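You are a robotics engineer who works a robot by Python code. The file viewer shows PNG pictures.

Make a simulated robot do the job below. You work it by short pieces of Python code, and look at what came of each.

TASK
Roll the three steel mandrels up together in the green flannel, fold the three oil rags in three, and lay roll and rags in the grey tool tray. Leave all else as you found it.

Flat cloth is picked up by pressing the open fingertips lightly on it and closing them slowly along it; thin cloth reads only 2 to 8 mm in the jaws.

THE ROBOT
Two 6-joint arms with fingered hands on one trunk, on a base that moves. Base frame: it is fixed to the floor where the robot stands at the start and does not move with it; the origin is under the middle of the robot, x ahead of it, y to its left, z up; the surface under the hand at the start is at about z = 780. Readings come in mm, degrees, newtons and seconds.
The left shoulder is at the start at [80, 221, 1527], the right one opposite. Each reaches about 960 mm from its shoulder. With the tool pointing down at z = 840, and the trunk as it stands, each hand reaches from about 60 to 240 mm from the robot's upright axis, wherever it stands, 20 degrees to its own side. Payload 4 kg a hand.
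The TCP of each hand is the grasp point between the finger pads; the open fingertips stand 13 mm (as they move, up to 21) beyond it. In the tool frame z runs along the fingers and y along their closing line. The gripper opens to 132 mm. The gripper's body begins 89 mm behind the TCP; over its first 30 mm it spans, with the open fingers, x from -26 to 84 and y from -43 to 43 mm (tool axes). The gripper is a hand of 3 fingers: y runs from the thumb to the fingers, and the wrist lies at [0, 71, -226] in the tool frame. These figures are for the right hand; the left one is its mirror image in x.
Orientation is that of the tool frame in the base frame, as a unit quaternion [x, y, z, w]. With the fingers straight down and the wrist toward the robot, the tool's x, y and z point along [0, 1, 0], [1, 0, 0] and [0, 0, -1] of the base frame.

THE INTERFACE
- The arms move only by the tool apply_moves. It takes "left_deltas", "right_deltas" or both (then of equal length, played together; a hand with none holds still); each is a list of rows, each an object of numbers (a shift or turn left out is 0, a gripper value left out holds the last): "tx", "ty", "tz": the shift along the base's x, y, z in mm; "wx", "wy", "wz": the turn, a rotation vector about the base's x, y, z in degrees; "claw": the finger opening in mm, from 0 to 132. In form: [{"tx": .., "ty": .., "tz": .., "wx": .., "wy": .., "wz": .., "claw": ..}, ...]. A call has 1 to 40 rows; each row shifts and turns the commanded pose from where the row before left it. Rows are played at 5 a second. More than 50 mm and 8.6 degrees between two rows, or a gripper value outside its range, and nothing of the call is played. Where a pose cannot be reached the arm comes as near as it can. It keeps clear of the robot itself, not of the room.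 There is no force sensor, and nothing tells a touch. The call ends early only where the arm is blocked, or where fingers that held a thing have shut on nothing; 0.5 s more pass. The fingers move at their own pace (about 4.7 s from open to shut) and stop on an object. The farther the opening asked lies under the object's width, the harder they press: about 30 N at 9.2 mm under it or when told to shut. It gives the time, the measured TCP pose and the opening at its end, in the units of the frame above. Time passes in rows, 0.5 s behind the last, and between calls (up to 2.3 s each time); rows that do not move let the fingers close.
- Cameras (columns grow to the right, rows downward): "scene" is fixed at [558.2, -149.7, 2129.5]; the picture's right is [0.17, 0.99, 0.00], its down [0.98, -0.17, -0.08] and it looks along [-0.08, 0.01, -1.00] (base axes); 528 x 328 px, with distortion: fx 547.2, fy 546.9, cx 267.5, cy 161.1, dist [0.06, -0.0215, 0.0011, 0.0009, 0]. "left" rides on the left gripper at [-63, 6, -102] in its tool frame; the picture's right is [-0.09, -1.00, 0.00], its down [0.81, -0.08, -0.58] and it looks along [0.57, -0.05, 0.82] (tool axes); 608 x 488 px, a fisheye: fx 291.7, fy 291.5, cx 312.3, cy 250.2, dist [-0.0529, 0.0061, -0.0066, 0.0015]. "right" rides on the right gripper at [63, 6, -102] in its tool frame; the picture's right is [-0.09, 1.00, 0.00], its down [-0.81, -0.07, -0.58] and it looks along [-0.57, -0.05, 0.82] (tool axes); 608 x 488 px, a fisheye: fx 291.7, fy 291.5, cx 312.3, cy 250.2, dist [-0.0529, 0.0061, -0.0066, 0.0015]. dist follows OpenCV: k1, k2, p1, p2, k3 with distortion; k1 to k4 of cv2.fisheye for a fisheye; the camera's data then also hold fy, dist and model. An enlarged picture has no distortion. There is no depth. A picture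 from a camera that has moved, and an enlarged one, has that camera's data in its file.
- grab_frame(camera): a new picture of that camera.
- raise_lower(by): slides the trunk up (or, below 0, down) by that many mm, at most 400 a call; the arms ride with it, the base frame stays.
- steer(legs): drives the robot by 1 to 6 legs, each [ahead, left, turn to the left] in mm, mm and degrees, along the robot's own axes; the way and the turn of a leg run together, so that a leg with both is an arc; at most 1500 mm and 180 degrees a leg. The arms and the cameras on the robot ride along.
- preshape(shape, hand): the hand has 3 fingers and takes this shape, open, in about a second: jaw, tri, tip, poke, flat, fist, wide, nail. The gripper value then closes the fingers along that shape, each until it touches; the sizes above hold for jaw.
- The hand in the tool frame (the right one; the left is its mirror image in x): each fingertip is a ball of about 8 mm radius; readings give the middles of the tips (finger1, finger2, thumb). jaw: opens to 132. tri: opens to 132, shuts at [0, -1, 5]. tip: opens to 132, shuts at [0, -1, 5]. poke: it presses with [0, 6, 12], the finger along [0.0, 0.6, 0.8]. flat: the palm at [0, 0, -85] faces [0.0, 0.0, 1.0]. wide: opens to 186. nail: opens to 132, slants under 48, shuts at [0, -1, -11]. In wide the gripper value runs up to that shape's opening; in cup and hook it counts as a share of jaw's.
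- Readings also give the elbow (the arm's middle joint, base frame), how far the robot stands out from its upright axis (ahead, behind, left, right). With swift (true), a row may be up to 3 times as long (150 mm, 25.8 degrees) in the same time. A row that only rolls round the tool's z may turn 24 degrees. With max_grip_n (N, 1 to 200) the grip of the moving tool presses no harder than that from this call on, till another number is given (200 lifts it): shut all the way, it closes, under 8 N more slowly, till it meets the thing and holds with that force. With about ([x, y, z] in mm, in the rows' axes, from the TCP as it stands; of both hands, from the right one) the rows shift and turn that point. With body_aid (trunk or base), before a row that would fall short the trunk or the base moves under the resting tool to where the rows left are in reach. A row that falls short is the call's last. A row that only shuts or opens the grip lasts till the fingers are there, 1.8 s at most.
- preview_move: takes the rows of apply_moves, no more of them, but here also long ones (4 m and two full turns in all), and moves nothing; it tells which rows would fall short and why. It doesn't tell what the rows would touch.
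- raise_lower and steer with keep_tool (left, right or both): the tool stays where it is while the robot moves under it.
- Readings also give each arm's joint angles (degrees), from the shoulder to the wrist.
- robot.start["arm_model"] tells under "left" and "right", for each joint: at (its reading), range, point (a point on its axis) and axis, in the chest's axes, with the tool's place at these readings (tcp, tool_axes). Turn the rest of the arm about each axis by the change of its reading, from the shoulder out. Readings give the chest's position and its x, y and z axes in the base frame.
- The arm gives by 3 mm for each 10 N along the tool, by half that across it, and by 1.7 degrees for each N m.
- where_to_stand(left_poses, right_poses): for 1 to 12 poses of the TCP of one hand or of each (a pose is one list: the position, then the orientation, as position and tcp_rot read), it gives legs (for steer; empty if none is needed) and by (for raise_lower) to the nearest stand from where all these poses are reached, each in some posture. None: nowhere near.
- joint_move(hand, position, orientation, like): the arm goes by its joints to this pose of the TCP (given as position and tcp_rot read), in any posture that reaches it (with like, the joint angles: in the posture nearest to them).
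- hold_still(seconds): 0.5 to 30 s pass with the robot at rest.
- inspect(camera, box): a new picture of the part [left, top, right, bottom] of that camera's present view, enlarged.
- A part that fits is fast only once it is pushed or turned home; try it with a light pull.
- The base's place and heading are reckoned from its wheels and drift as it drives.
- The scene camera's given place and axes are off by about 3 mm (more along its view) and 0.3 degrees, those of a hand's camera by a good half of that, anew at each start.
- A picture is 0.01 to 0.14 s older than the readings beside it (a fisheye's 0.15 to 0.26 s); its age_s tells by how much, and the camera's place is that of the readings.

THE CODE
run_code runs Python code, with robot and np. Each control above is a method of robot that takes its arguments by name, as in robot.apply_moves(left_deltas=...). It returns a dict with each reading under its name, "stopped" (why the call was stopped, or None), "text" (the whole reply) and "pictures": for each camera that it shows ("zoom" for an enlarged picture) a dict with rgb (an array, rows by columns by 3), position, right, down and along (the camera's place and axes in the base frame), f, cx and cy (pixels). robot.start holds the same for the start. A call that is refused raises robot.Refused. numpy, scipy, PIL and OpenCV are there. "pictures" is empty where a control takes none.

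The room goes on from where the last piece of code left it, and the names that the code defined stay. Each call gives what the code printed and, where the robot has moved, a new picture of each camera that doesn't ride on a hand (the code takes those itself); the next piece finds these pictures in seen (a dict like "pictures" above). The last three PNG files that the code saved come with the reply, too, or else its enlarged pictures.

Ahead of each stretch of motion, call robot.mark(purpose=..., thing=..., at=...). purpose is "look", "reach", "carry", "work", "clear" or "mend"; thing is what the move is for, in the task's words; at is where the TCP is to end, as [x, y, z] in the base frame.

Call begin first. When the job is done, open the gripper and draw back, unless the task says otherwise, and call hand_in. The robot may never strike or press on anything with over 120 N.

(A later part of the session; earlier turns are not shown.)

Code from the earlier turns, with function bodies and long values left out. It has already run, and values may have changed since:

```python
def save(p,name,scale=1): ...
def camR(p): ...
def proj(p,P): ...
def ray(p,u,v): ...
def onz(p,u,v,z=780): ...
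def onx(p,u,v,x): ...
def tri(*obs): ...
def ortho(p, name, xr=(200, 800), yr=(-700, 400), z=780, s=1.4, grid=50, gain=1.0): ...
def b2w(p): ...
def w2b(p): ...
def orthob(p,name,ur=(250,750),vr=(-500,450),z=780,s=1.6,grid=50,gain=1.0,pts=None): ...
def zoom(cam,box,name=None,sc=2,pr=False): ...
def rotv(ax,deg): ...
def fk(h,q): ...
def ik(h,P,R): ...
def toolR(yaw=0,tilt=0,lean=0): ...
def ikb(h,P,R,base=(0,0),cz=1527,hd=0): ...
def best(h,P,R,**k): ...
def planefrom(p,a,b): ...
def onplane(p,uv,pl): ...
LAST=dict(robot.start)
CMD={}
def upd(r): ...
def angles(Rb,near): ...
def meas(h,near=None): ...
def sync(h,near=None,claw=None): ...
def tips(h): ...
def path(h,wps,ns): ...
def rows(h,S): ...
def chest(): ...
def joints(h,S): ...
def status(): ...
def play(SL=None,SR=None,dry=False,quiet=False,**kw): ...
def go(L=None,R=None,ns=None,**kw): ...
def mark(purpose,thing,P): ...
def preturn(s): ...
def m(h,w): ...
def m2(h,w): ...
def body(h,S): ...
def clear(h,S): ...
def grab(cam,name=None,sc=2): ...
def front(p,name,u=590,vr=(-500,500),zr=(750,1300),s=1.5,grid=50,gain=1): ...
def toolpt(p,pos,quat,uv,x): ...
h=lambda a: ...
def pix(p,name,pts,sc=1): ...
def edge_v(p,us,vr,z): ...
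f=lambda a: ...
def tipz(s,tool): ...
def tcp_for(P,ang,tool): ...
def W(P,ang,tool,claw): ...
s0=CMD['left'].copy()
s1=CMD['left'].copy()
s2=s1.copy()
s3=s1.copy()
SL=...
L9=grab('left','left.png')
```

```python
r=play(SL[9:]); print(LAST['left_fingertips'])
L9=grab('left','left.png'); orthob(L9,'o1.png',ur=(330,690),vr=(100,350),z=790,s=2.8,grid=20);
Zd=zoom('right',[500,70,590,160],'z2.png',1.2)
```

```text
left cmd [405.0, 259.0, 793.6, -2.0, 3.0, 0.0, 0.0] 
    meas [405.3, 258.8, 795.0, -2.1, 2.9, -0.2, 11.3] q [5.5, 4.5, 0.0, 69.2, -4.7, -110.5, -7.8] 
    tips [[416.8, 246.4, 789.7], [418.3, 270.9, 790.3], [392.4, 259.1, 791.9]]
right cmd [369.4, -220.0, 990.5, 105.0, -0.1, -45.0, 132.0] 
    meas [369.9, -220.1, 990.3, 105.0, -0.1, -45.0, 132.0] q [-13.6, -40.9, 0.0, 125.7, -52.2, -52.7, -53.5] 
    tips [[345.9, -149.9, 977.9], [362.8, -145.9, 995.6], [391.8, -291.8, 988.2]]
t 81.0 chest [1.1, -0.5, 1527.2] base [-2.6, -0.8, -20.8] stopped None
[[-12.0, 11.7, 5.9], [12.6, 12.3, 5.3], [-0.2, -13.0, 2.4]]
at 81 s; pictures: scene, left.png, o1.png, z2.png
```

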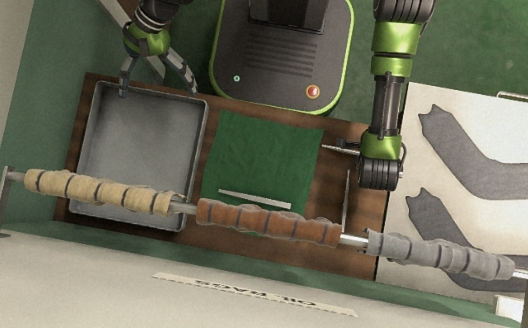

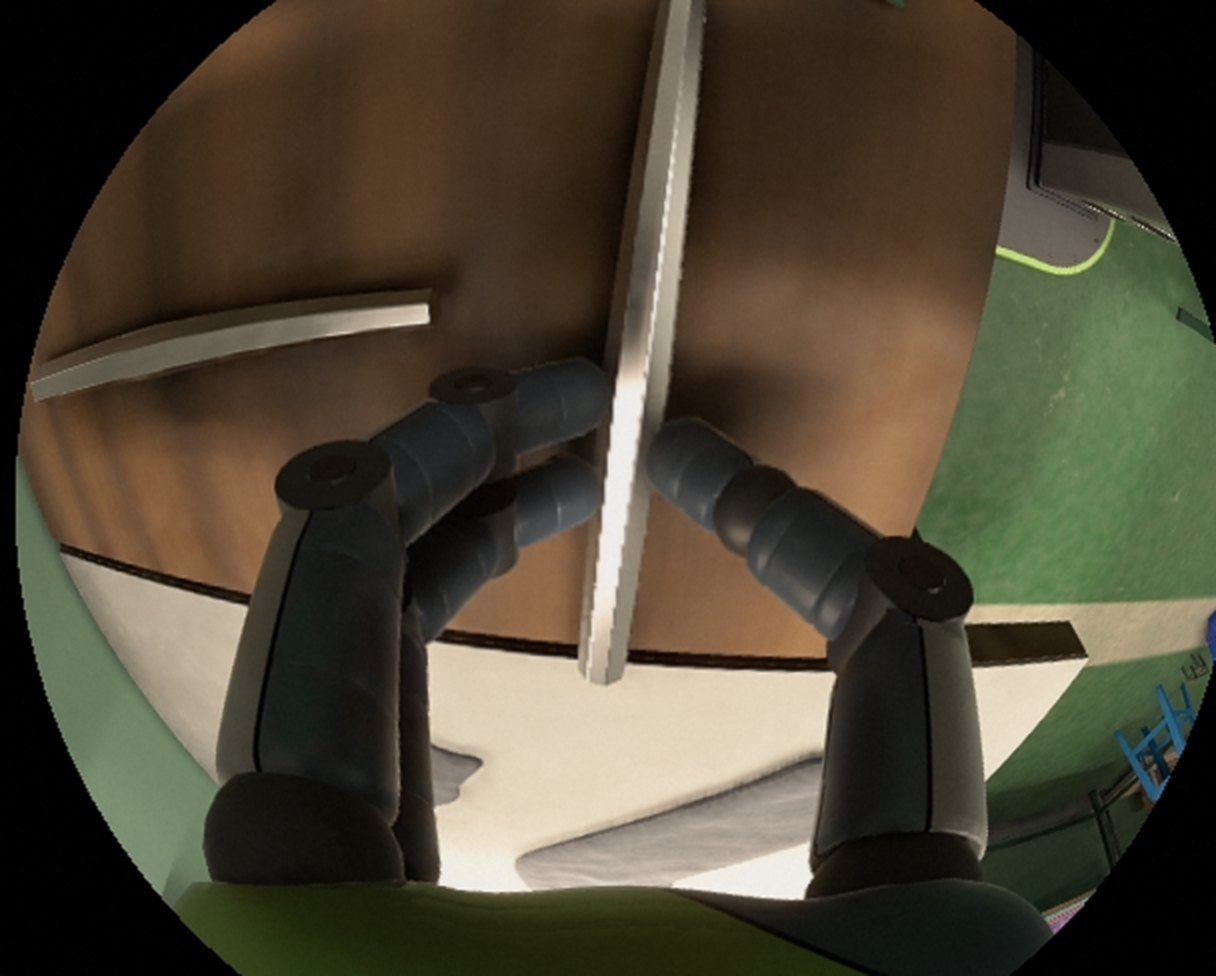

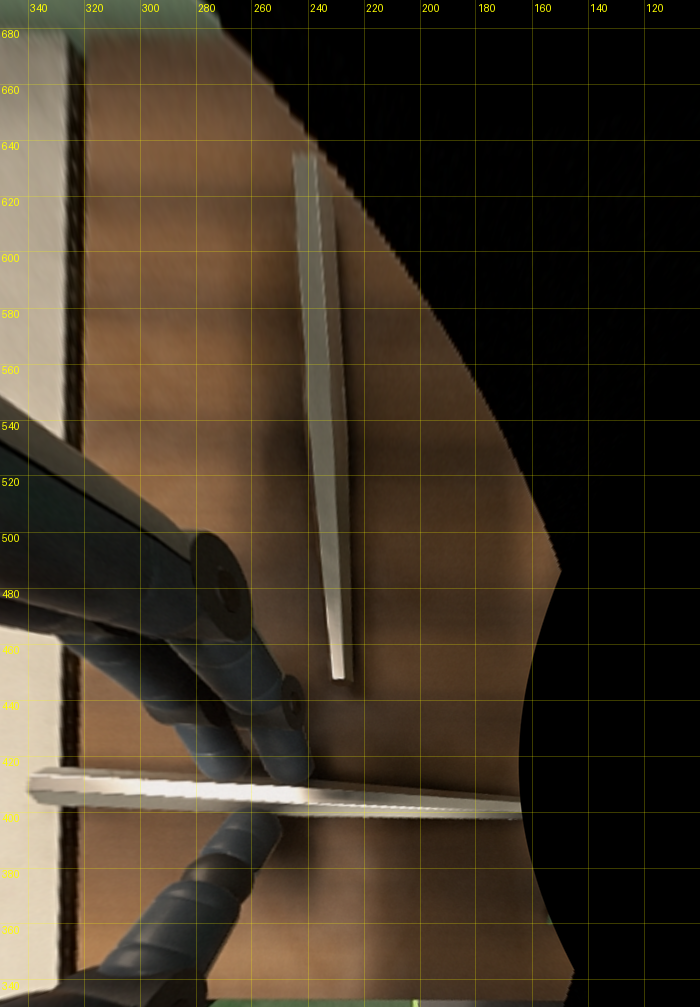

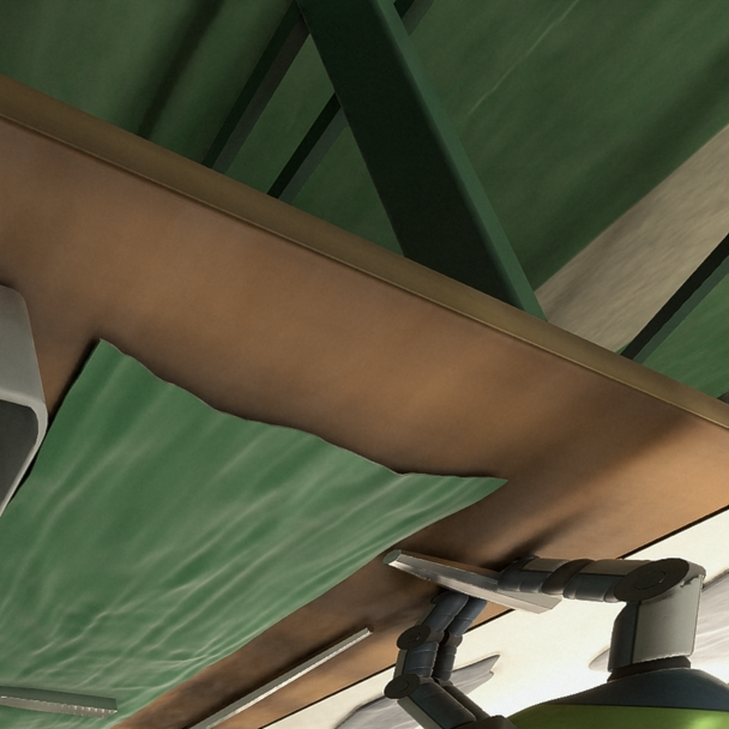

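```python
Bp=np.array([535.5,234.5]); ang=(-180,-15,0); lead=(12,38,5)
def piv(phi,d=48,off=14.1,z=789.3):
    p=np.radians(phi); q=Bp-d*np.array([np.cos(p),np.sin(p)])+off*np.array([-np.sin(p),np.cos(p)]); return W([q[0],q[1],z],ang,lead,60)
st_=piv(3.6,off=21); 
mark('reach','hexagonal steel mandrel',st_)
s0=CMD['left'].copy(); s0[6]=24
r=play([s0,s0+[0,0,1,0,0,0,0]],None,quiet=True)
up=st_.copy(); up[2]+=16
SL=path('left',[[408,259,818,-16,6,0,30],[440,262,830,-64,3,0,45],[478,265,830,-112,-4,0,58],[510,267,826,-160,-12,0,60],up,st_],[4,6,6,6,4,3])
clear('left',SL); play(SL,dry=True); r=play(SL)
L9=grab('left','left.png'); orthob(L9,'o1.png',ur=(330,690),vr=(100,350),z=790,s=2.8,grid=20);
```

```text
left elbow min [  76.  216. 1151.] max [ 144.  226. 1156.] | wrist min [ 395.  185. 1004.] max [ 466.  264. 1059.]
left rows 29 max step 7.9 mm 9.0 deg min margin -4 max dq 164 end q [8.0, -5.0, 76.0, -158.0, 18.0, -26.0]
left hand would fall short: row 25, 26, 27, 28, 29 (row 25: joint 6 at its end (1 is at the shoulder); short by 3.0 mm and 6.0 degrees; another posture of the arm reaches the last pose; with body_aid the robot looks for a place from which the rows are in reach)
left fingertips at the last pose, as now bent (base frame): [[569.0, 83.0, 794.0], [560.0, 61.0, 794.0], [604.0, 57.0, 806.0]]
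left rows 29 max step 7.9 mm 9.0 deg min margin -4 max dq 164 end q [8.0, -5.0, 76.0, -158.0, 18.0, -26.0]
Traceback (most recent call last):
  File "code43", line 11, in <module>
    clear('left',SL); play(SL,dry=True); r=play(SL)
                                           ~~~~^^^^
  File "code9", line 55, in play
    r=robot.apply_moves(**args,**kw); upd(r)
Refused: row 8 steps farther than a row can; nothing moved
at 83 s; pictures: scene
```

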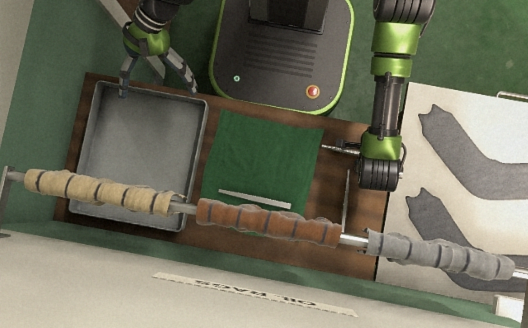

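```python
def play_ok(h,S):
    J=joints(h,S); R_=rows(h,S)
    return min(j[1] for j in J)>=0 and max(j[2] for j in J)<40 and max(np.linalg.norm([r['wx'],r['wy'],r['wz']]) for r in R_)<8.6 and max(np.linalg.norm([r['tx'],r['ty'],r['tz']]) for r in R_)<50
def safe(SL=None,SR=None,**kw):
    ok=all(play_ok(h,np.array(S)) for h,S in (('left',SL),('right',SR)) if S is not None)
    if not ok:
        play(SL,SR,dry=True); raise RuntimeError('path not ok; nothing moved')
    return play(SL,SR,**kw)
ang=(-90,13,0); th=(0,-38.4,4)
def piv(phi,d=48,off=13,z=791.3):
    p=np.radians(phi); q=Bp-d*np.array([np.cos(p),np.sin(p)])+off*np.array([-np.sin(p),np.cos(p)]); return W([q[0],q[1],z],ang,th,60)
st_=piv(3.6,off=21); up=st_.copy(); up[2]+=14
mark('reach','hexagonal steel mandrel',st_)
SL=path('left',[[408,256,818,-12,8,0,30],[445,238,826,-48,12,0,50],up+[-6,0,0,8,0,0,0],st_],[4,6,5,4])
clear('left',SL); r=safe(SL)
mark('work','hexagonal steel mandrel',piv(88))
SL=path('left',[piv(p) for p in (6,25,46,67,86)],[2,2,2,2,3]); clear('left',SL); r=safe(SL)
L9=grab('left','left.png'); orthob(L9,'o1.png',ur=(380,640),vr=(60,350),z=790,s=3.4,grid=20);
```

```text
left elbow min [ 115.  216. 1152.] max [ 165.  226. 1160.] | wrist min [ 444.  198. 1027.] max [ 486.  256. 1061.]
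left cmd [486.3, 215.9, 803.8, -90.0, 13.0, 0.0, 60.0] 
    meas [486.7, 215.7, 803.9, -90.2, 12.7, -0.1, 59.4] q [-3.4, 7.2, 0.0, 68.8, -27.8, -79.1, -80.7] 
    tips [[474.5, 177.6, 807.6], [499.2, 178.2, 807.4], [487.3, 253.2, 791.2]]
right cmd [369.4, -220.0, 990.5, 105.0, -0.1, -45.0, 132.0] 
    meas [370.0, -220.1, 990.2, 105.0, -0.1, -44.9, 132.0] q [-13.6, -40.9, 0.0, 125.7, -52.2, -52.7, -53.5] 
    tips [[346.0, -150.0, 977.8], [363.0, -145.9, 995.4], [391.9, -291.8, 988.1]]
t 87.1 chest [1.3, -0.7, 1527.2] base [-2.6, -0.8, -20.8] stopped None
left elbow min [ 165.  195. 1160.] max [ 209.  215. 1174.] | wrist min [ 486.  133. 1040.] max [ 519.  194. 1040.]
left cmd [519.2, 151.0, 803.8, -90.0, 13.0, 0.0, 60.0] 
    meas [519.9, 150.8, 803.9, -90.3, 12.6, -0.3, 59.4] q [-11.4, 14.6, 0.0, 58.8, -27.1, -80.5, -72.7] 
    tips [[507.5, 112.7, 807.6], [532.2, 113.2, 807.3], [520.4, 188.3, 791.3]]
right cmd [369.4, -220.0, 990.5, 105.0, -0.1, -45.0, 132.0] 
    meas [370.3, -220.2, 990.1, 105.0, -0.1, -44.9, 132.0] q [-13.6, -40.9, 0.0, 125.7, -52.2, -52.7, -53.5] 
    tips [[346.3, -150.1, 977.7], [363.2, -146.0, 995.3], [392.1, -291.9, 988.0]]
t 89.7 chest [1.6, -1.1, 1527.2] base [-2.6, -0.8, -20.8] stopped None
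at 90 s; pictures: scene, left.png, o1.png
```

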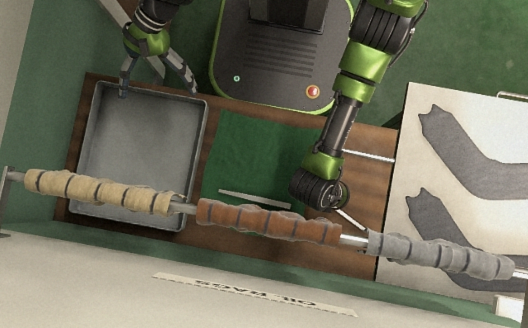

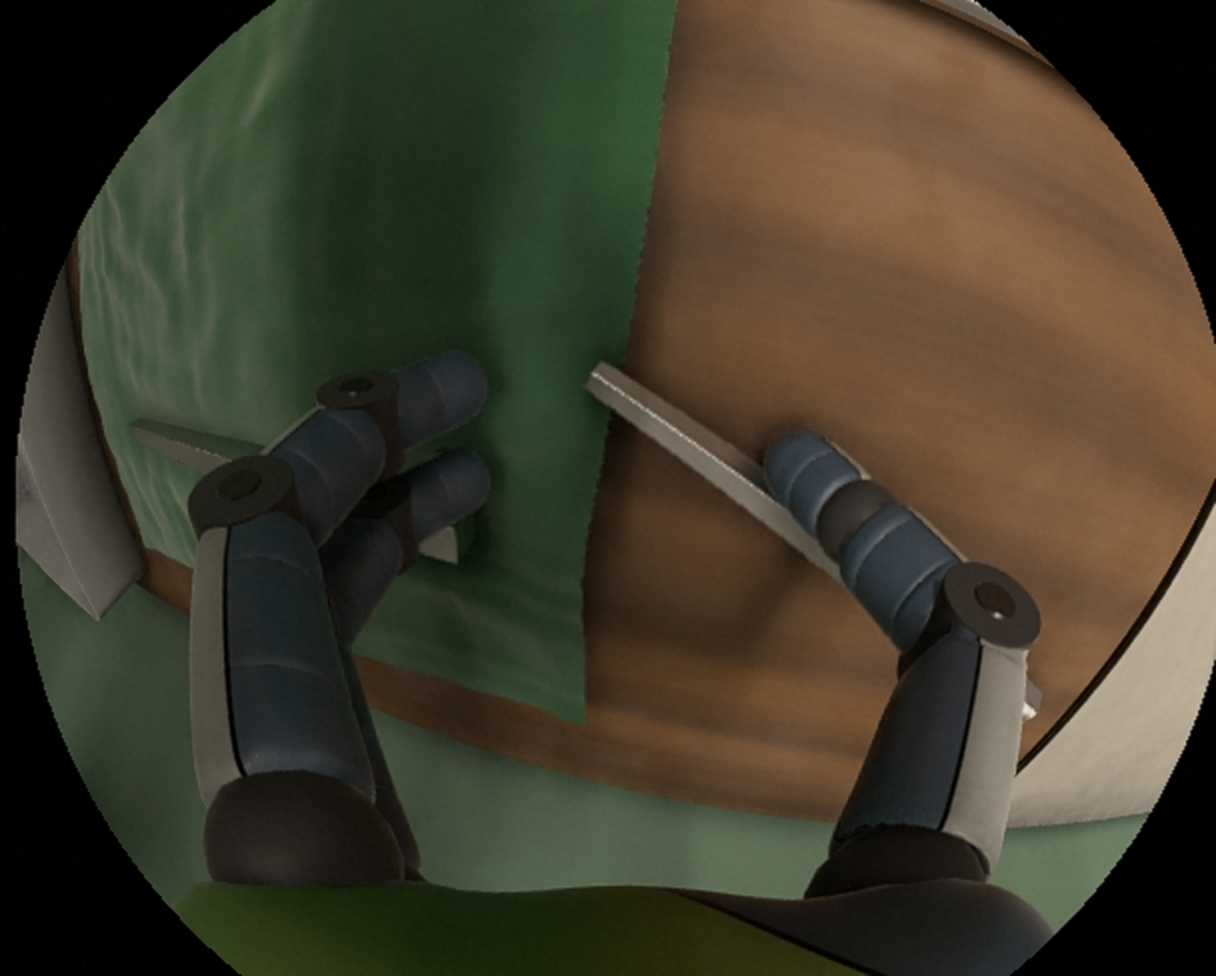

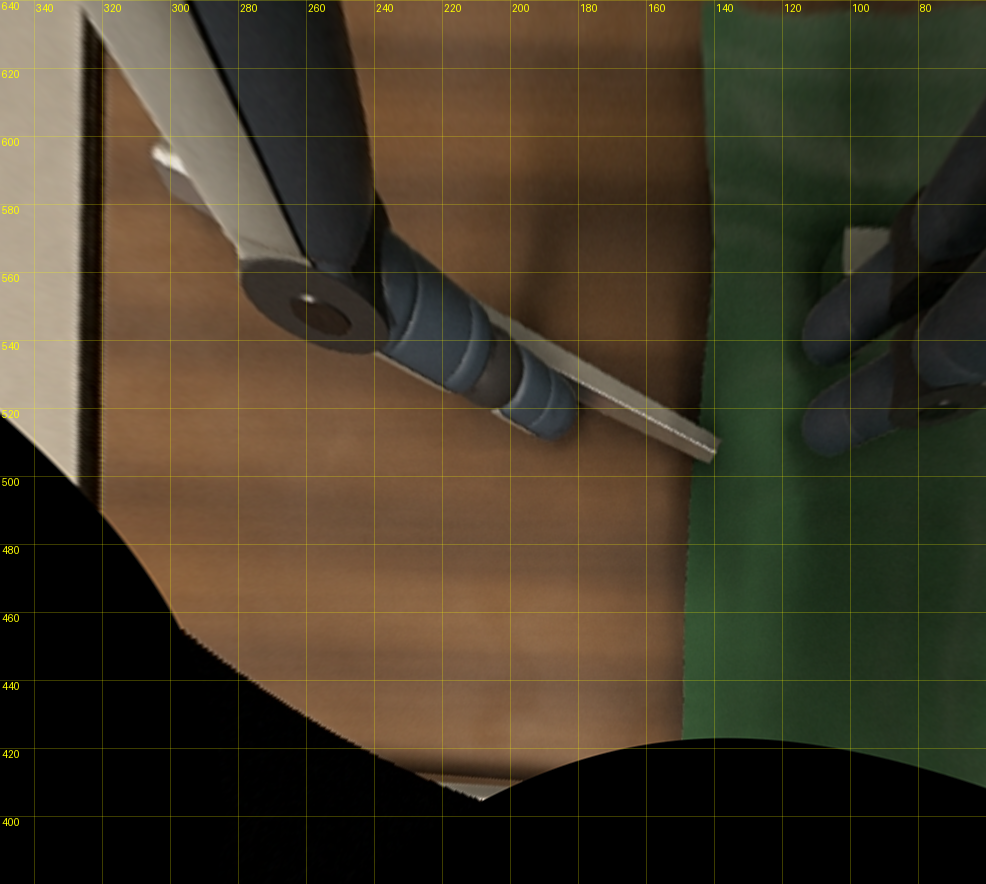

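```python
ang=(-90,13,15)
mark('work','hexagonal steel mandrel',W([559,300,791.3],ang,th,60))
SL=path('left',[W([524,205,812],(-90,13,4),th,60),W([575,255,815],(-90,13,13),th,60),W([603,276,806],ang,th,60),W([605,278,791.5],ang,th,60),W([590,287,791.3],ang,th,60),W([575,295,791.3],ang,th,60),W([558,299,791.3],ang,th,60)],[3,3,3,2,2,2,3])
clear('left',SL); r=safe(SL)
a2=(-104,2,0); th40=(0,-28.6,4)
mark('reach','octagonal steel mandrel',W([384,288,791],a2,th40,40))
SL=path('left',[W([560,299,815],(-91,12,13),th,55),W([470,294,826],(-97,7,6),th40,42),W([388,288,815],a2,th40,40),W([383,288,791],a2,th40,40)],[3,4,4,3])
clear('left',SL); r=safe(SL)
L9=grab('left','left.png'); orthob(L9,'o1.png',ur=(360,640),vr=(60,360),z=790,s=3.4,grid=20);
```

```text
left elbow min [ 182.  196. 1165.] max [ 237.  226. 1185.] | wrist min [ 499.  136. 1032.] max [ 546.  243. 1060.]
left cmd [557.0, 262.5, 803.7, -90.0, 13.0, 15.0, 60.0] 
    meas [558.2, 262.6, 803.7, -90.1, 12.6, 14.6, 59.4] q [3.0, 10.0, 0.0, 63.8, -30.5, -63.2, -74.8] 
    tips [[547.6, 223.9, 804.5], [571.5, 225.9, 810.4], [559.7, 300.2, 791.3]]
right cmd [369.4, -220.0, 990.5, 105.0, -0.1, -45.0, 132.0] 
    meas [370.0, -220.1, 990.3, 105.0, -0.1, -45.0, 132.0] q [-13.6, -40.9, 0.0, 125.7, -52.2, -52.7, -53.5] 
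    tips [[346.0, -150.0, 977.9], [362.9, -145.9, 995.6], [391.9, -291.8, 988.2]]
t 93.6 chest [1.2, -0.8, 1527.2] base [-2.6, -0.8, -20.8] stopped None
left elbow min [  39.  220. 1151.] max [ 181.  226. 1165.] | wrist min [ 361.  200. 1024.] max [ 507.  242. 1065.]
left cmd [376.1, 260.4, 796.0, -104.0, 2.0, 0.0, 40.0] 
    meas [376.4, 260.2, 796.4, -104.1, 2.0, -0.1, 39.4] q [-4.3, -11.6, 0.0, 86.1, -39.7, -71.9, -88.0] 
    tips [[358.3, 235.8, 792.3], [381.6, 229.9, 792.2], [383.0, 288.4, 790.9]]
right cmd [369.4, -220.0, 990.5, 105.0, -0.1, -45.0, 132.0] 
    meas [369.6, -220.1, 990.4, 105.0, -0.1, -45.0, 132.0] q [-13.6, -40.9, 0.0, 125.7, -52.2, -52.7, -53.5] 
    tips [[345.6, -149.9, 978.0], [362.5, -145.9, 995.7], [391.5, -291.8, 988.3]]
t 96.8 chest [0.7, -0.4, 1527.2] base [-2.6, -0.8, -20.8] stopped None
at 97 s; pictures: scene, left.png, o1.png
```

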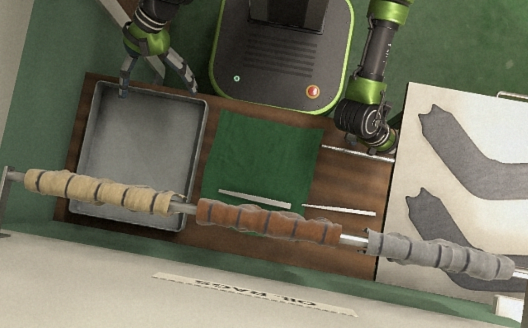

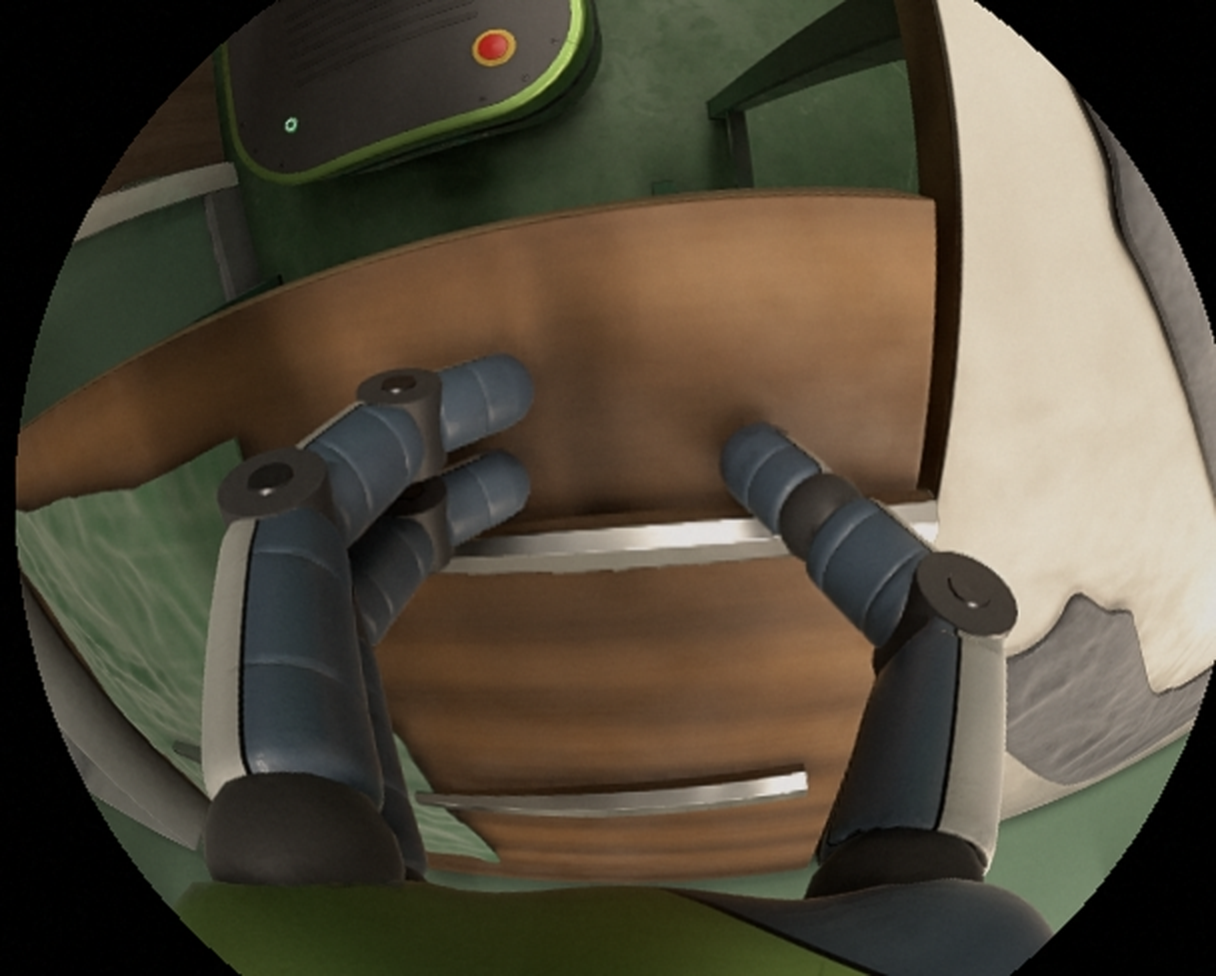

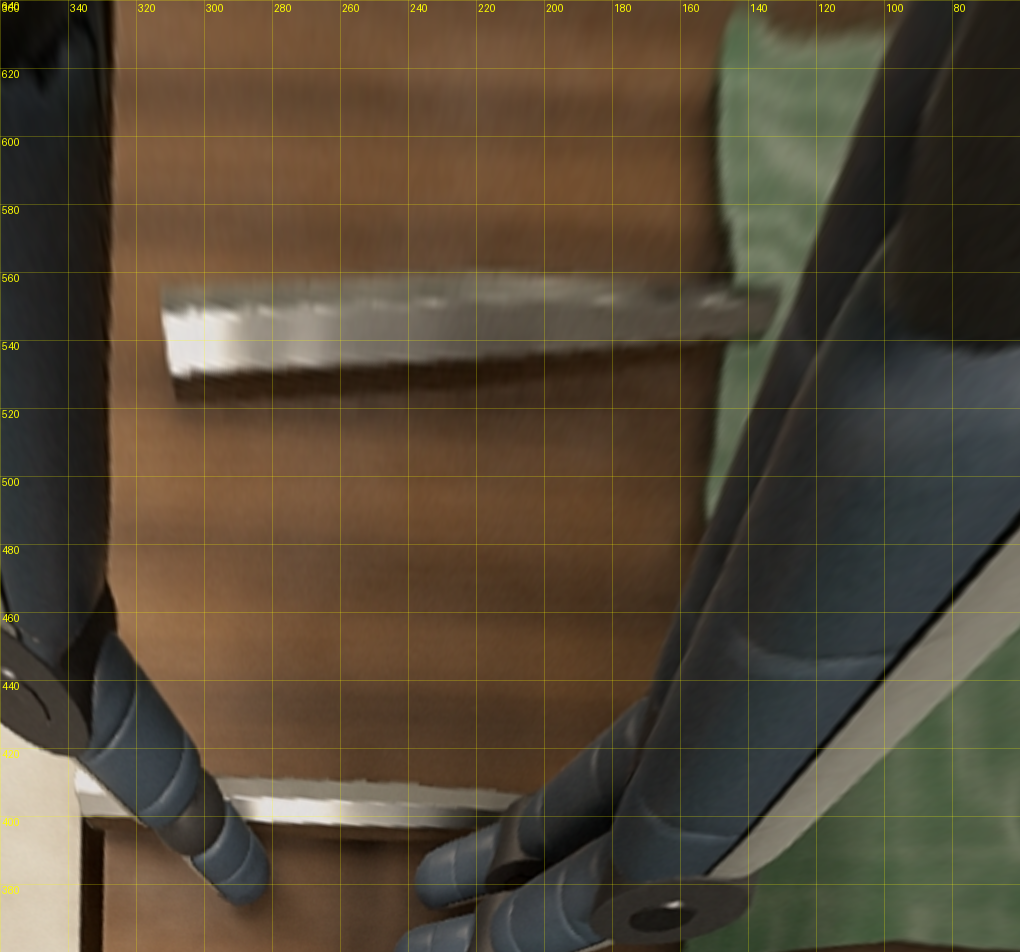

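```python
Zs=zoom('scene',[270,135,400,225]); orthob(Zs,'o3.png',ur=(380,600),vr=(60,360),z=789,s=4.4,grid=20);
```

```text
at 97 s; pictures: o3.png
```

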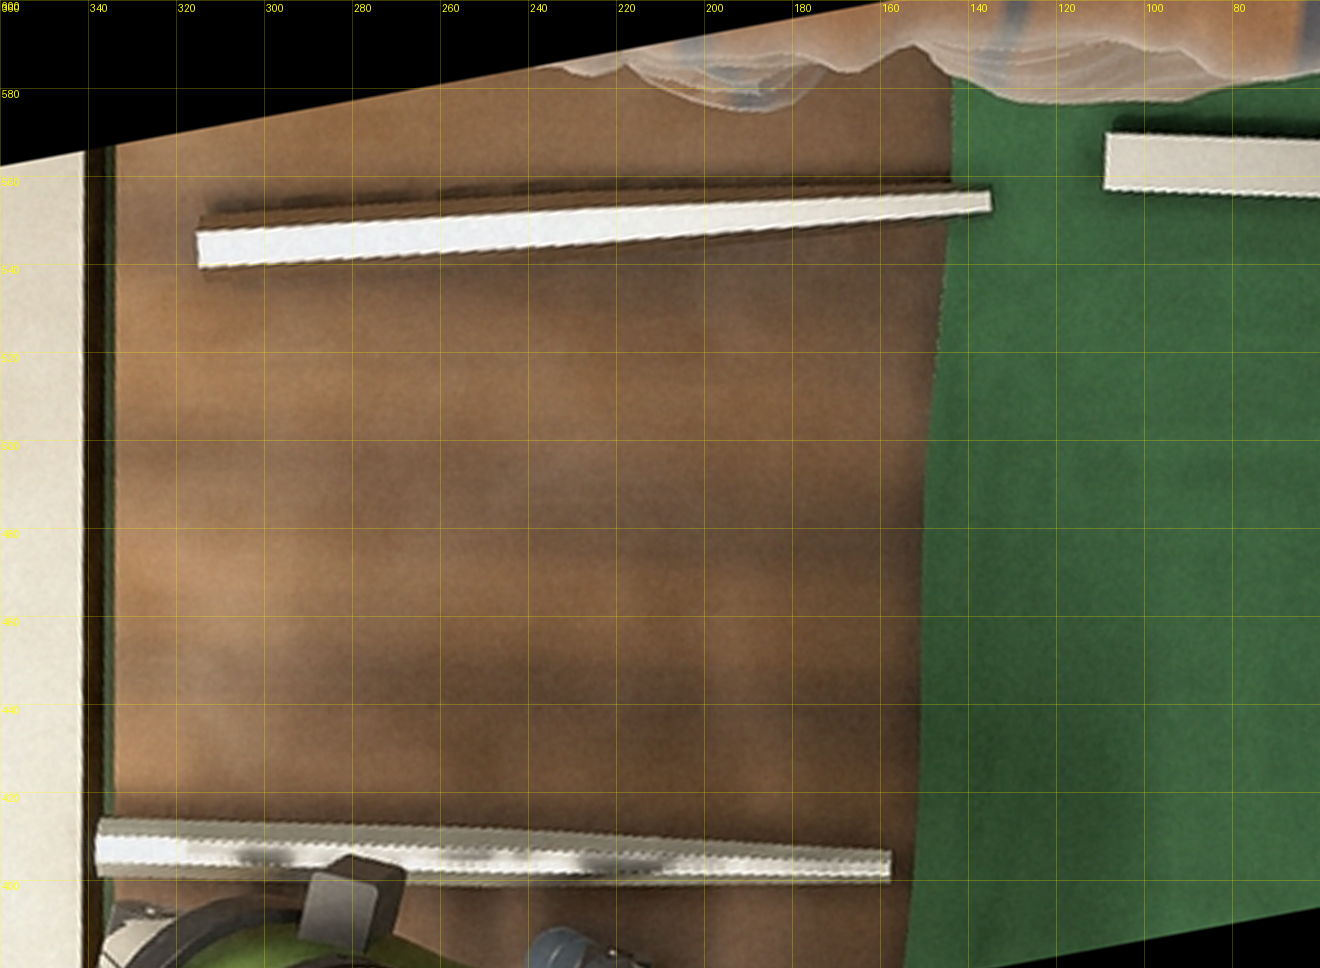

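```python
a2=(-104.7,1,0)
mark('carry','octagonal steel mandrel',W([523.5,285,791],a2,th40,40))
SL=path('left',[W([395,288,791],a2,th40,40),W([505,285.5,791],a2,th40,40),W([523.3,285,791],a2,th40,40)],[2,7,4])
clear('left',SL); r=safe(SL)
a3=(-92,16,0); th30=(0,-23.6,4)
mark('reach','hexagonal steel mandrel',W([555,324,803],a3,th30,30))
SL=path('left',[W([519,287,797],a2,th40,40),W([524,305,815],(-100,8,0),th40,36),W([553,326,812],a3,th30,30)],[2,3,4])
clear('left',SL); r=safe(SL)
L9=grab('left','left.png'); orthob(L9,'o1.png',ur=(480,620),vr=(60,360),z=790,s=4.4,grid=20);
Zs=zoom('scene',[270,160,400,240]); orthob(Zs,'o3.png',ur=(480,600),vr=(60,360),z=789,s=4.4,grid=20);
```

```text
left elbow min [  46.  213. 1150.] max [ 187.  223. 1167.] | wrist min [ 364.  193. 1022.] max [ 499.  198. 1023.]
left cmd [516.1, 257.4, 795.5, -104.7, 1.0, 0.0, 40.0] 
    meas [516.3, 257.2, 795.7, -104.8, 0.8, 0.0, 39.7] q [-3.8, 10.5, 0.0, 61.4, -41.4, -69.1, -86.5] 
    tips [[498.0, 233.0, 791.0], [520.1, 225.6, 791.0], [523.2, 285.4, 790.8]]
right cmd [369.4, -220.0, 990.5, 105.0, -0.1, -45.0, 132.0] 
    meas [370.0, -220.1, 990.2, 105.0, -0.1, -44.9, 132.0] q [-13.6, -40.9, 0.0, 125.7, -52.2, -52.7, -53.5] 
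    tips [[346.0, -150.0, 977.8], [363.0, -145.9, 995.4], [391.9, -291.8, 988.1]]
t 99.8 chest [1.2, -0.8, 1527.2] base [-2.6, -0.8, -20.8] stopped None
left elbow min [ 178.  214. 1164.] max [ 237.  246. 1186.] | wrist min [ 495.  194. 1024.] max [ 552.  299. 1059.]
left cmd [552.2, 304.4, 822.4, -92.0, 16.0, 0.0, 30.0] 
    meas [552.2, 304.4, 822.3, -92.3, 15.7, -0.0, 31.3] q [9.3, 18.6, 0.0, 56.5, -25.1, -71.7, -94.3] 
    tips [[539.0, 281.8, 823.5], [563.6, 281.3, 824.3], [553.0, 326.5, 811.8]]
right cmd [369.4, -220.0, 990.5, 105.0, -0.1, -45.0, 132.0] 
    meas [370.2, -219.7, 990.3, 105.0, -0.1, -44.9, 132.0] q [-13.6, -41.0, 0.0, 125.7, -52.3, -52.7, -53.4] 
    tips [[346.2, -149.6, 977.9], [363.1, -145.5, 995.5], [392.1, -291.4, 988.2]]
t 102.0 chest [2.2, -0.5, 1527.2] base [-2.6, -0.8, -20.8] stopped None
at 102 s; pictures: scene, left.png, o1.png, o3.png
```

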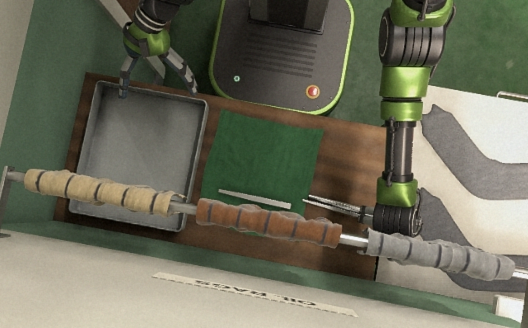

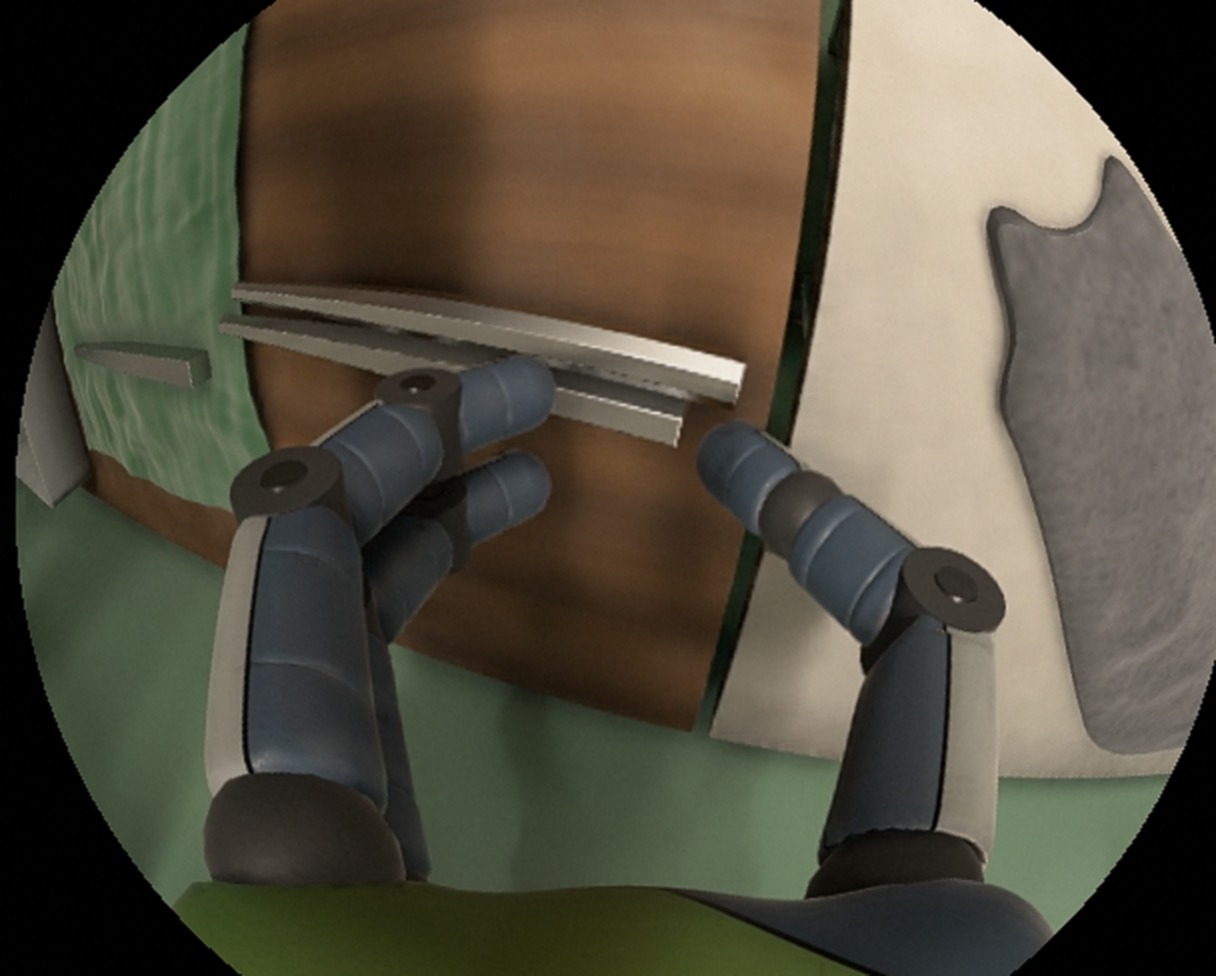

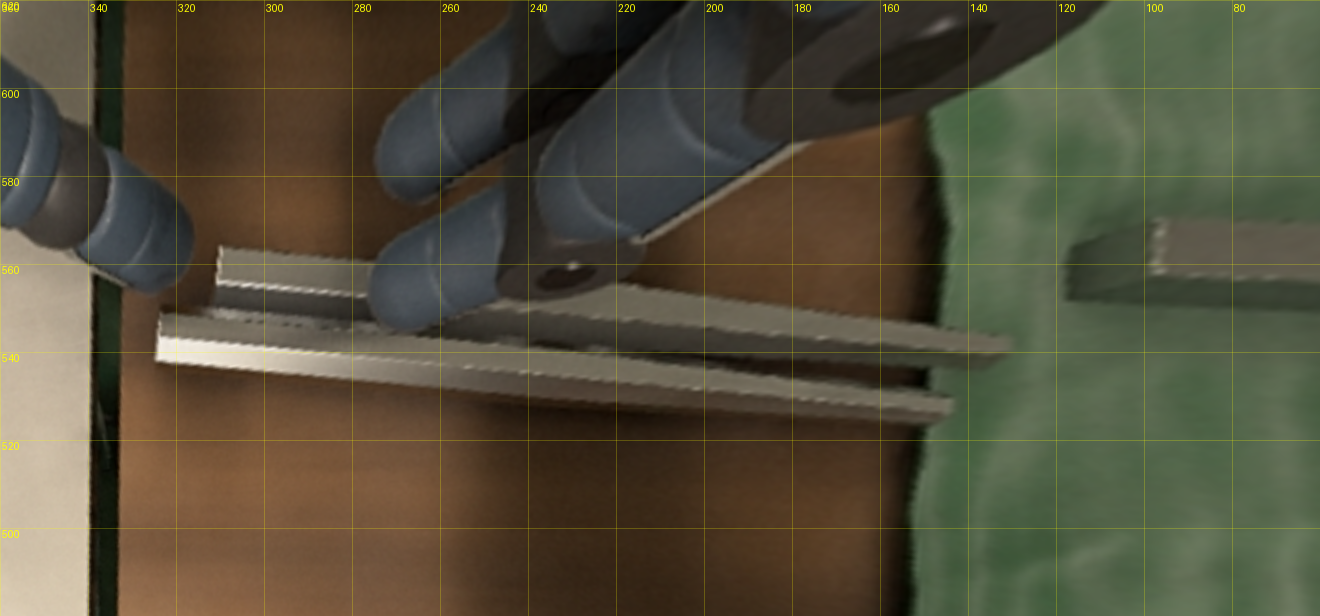

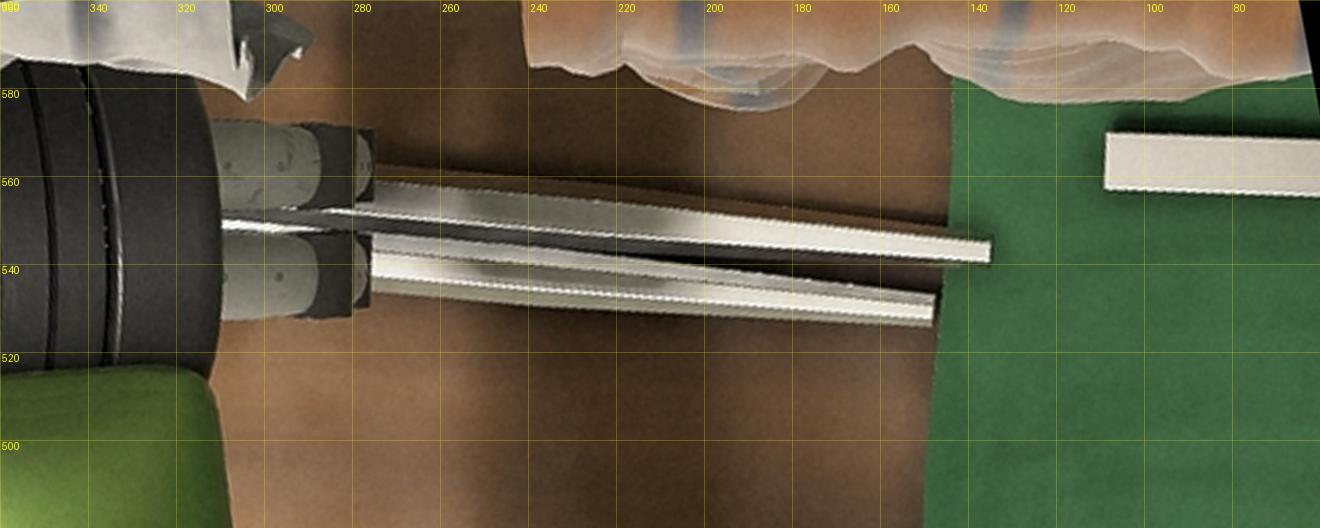

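```python
mark('carry','hexagonal steel mandrel',W([545.5,113,793],a3,th30,30))
SL=path('left',[W([558.5,323,800],a3,th30,30),W([558.5,321,791.3],a3,th30,30),W([557.5,315,791.3],a3,th30,30),W([551,293,791.3],a3,th30,30),W([549,250,791.3],a3,th30,30)],[2,2,1,3,5])
clear('left',SL); r=safe(SL)
L9=grab('left','left.png'); orthob(L9,'o1.png',ur=(480,620),vr=(20,340),z=790,s=4.4,grid=20);
Zs=zoom('scene',[240,160,370,240]); orthob(Zs,'o3.png',ur=(480,600),vr=(0,300),z=789,s=4.4,grid=20);
```

```text
left elbow min [ 237.  222. 1184.] max [ 254.  248. 1194.] | wrist min [ 548.  223. 1038.] max [ 558.  297. 1054.]
left cmd [548.2, 228.4, 801.7, -92.0, 16.0, 0.0, 30.0] 
    meas [549.1, 228.1, 801.6, -92.4, 15.6, 0.1, 30.0] q [0.1, 18.5, 0.0, 52.9, -25.7, -72.0, -84.2] 
    tips [[535.9, 205.5, 802.7], [560.5, 205.0, 803.6], [550.1, 249.1, 791.1]]
right cmd [369.4, -220.0, 990.5, 105.0, -0.1, -45.0, 132.0] 
    meas [370.1, -220.1, 990.2, 105.0, -0.1, -44.9, 132.0] q [-13.6, -41.0, 0.0, 125.7, -52.3, -52.7, -53.4] 
    tips [[346.1, -149.9, 977.8], [363.1, -145.9, 995.4], [392.0, -291.8, 988.1]]
t 105.2 chest [1.8, -0.8, 1527.2] base [-2.6, -0.8, -20.8] stopped None
at 105 s; pictures: scene, left.png, o1.png, o3.png
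```

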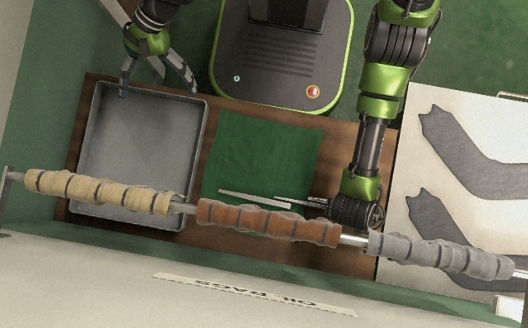

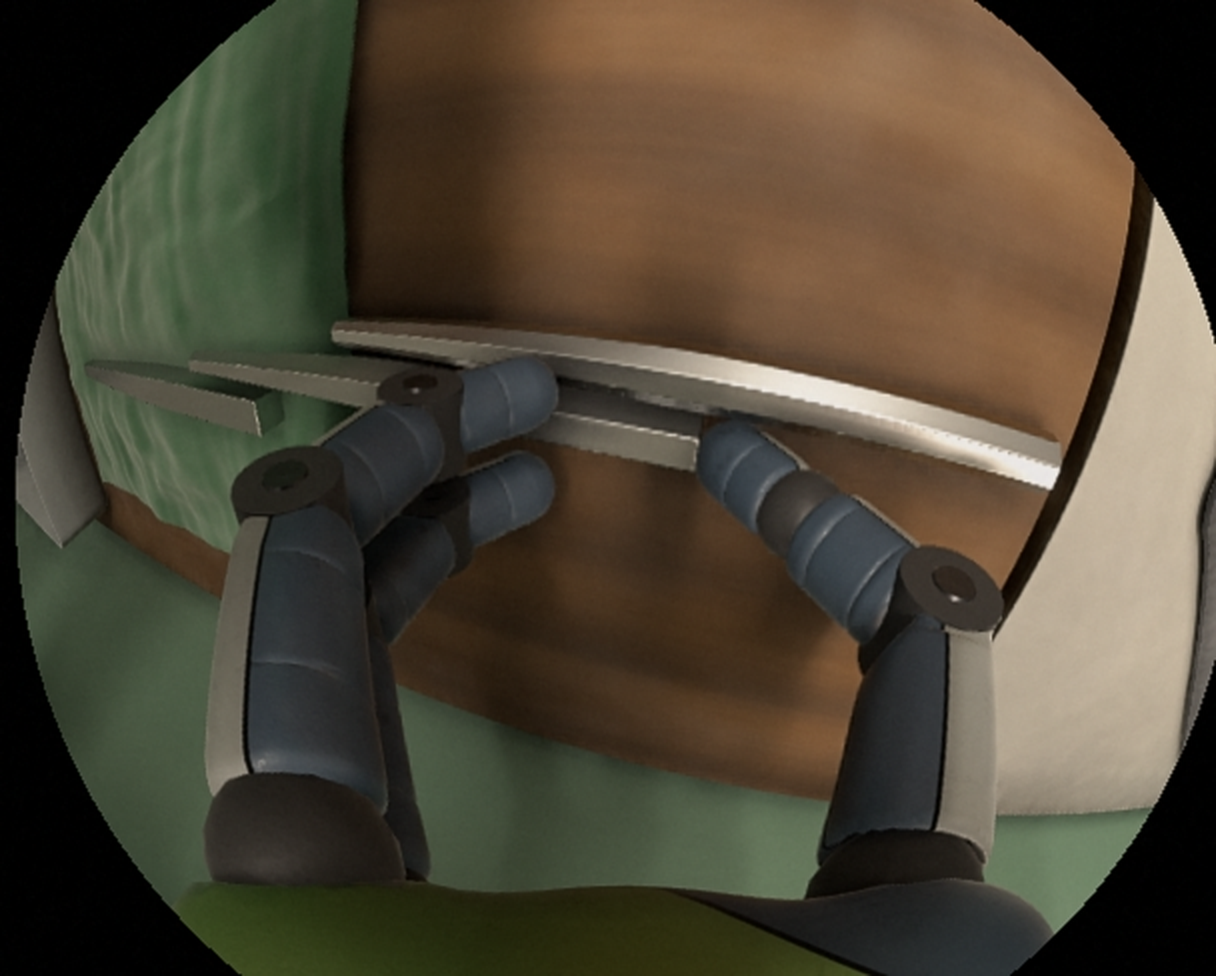

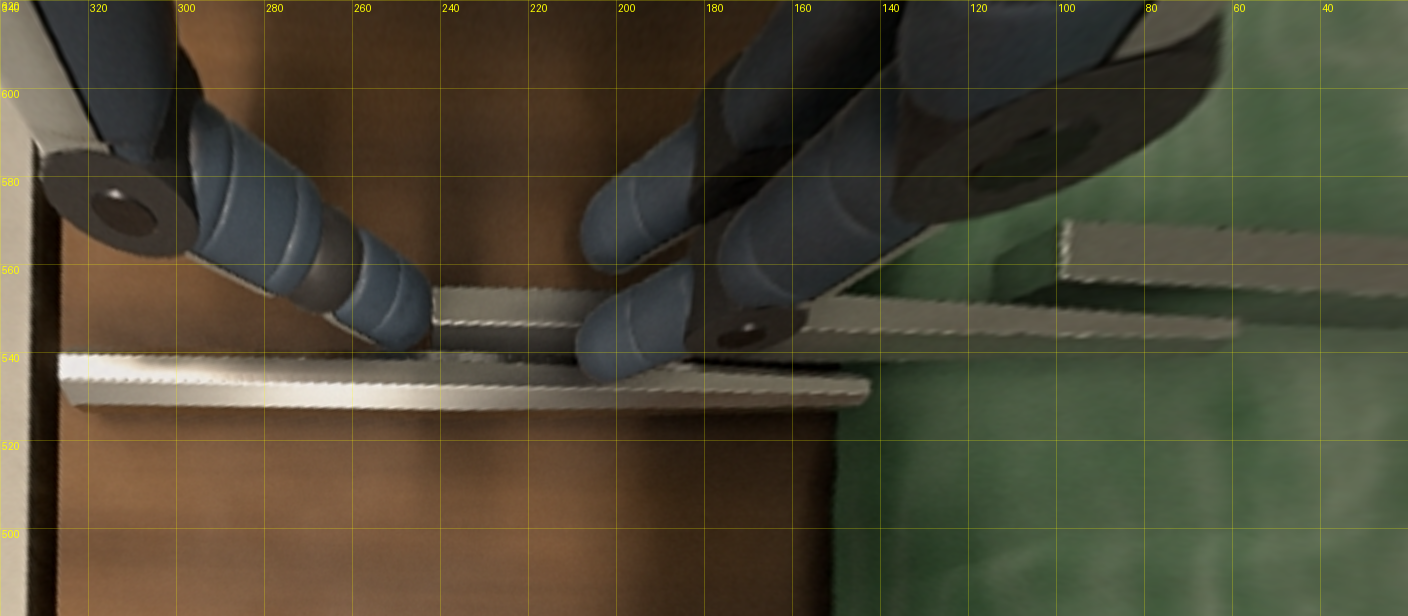

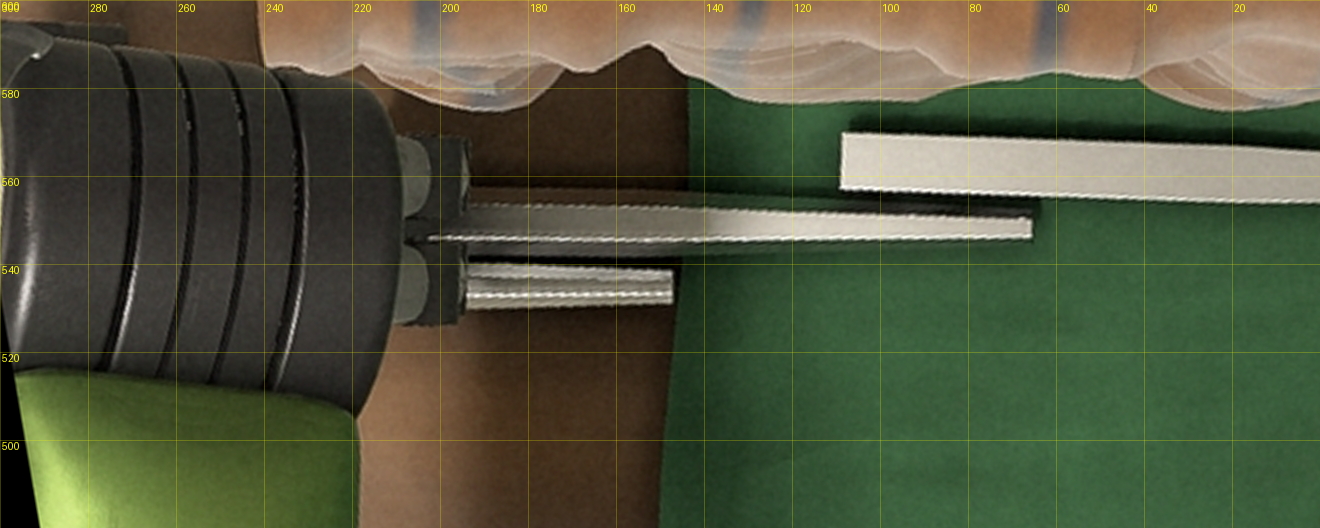

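```python
SL=path('left',[W([547.8,205,791.6],a3,th30,30)],[6])
r=safe(SL)
L9=grab('left'); orthob(L9,'o1.png',ur=(480,620),vr=(-20,300),z=790,s=4.4,grid=20);
Zs=zoom('scene',[210,160,340,240]); orthob(Zs,'o3.png',ur=(480,600),vr=(-100,220),z=789,s=4.4,grid=20);
Zd=zoom('right',[440,100,540,180],'z2.png',1.2)
```

```text
left cmd [547.0, 183.4, 802.0, -92.0, 16.0, 0.0, 30.0] 
    meas [547.8, 183.3, 801.5, -92.3, 15.6, -0.0, 30.8] q [-5.4, 18.7, 0.0, 52.6, -25.4, -74.2, -79.2] 
    tips [[534.5, 160.7, 802.7], [559.1, 160.2, 803.4], [548.9, 204.5, 791.1]]
right cmd [369.4, -220.0, 990.5, 105.0, -0.1, -45.0, 132.0] 
    meas [370.1, -220.2, 990.2, 105.0, -0.1, -44.9, 132.0] q [-13.6, -41.0, 0.0, 125.7, -52.3, -52.7, -53.4] 
    tips [[346.0, -150.1, 977.8], [363.0, -146.0, 995.4], [391.9, -291.9, 988.1]]
t 106.7 chest [1.7, -1.0, 1527.2] base [-2.6, -0.8, -20.8] stopped None
at 107 s; pictures: scene, o1.png, o3.png, z2.png
```

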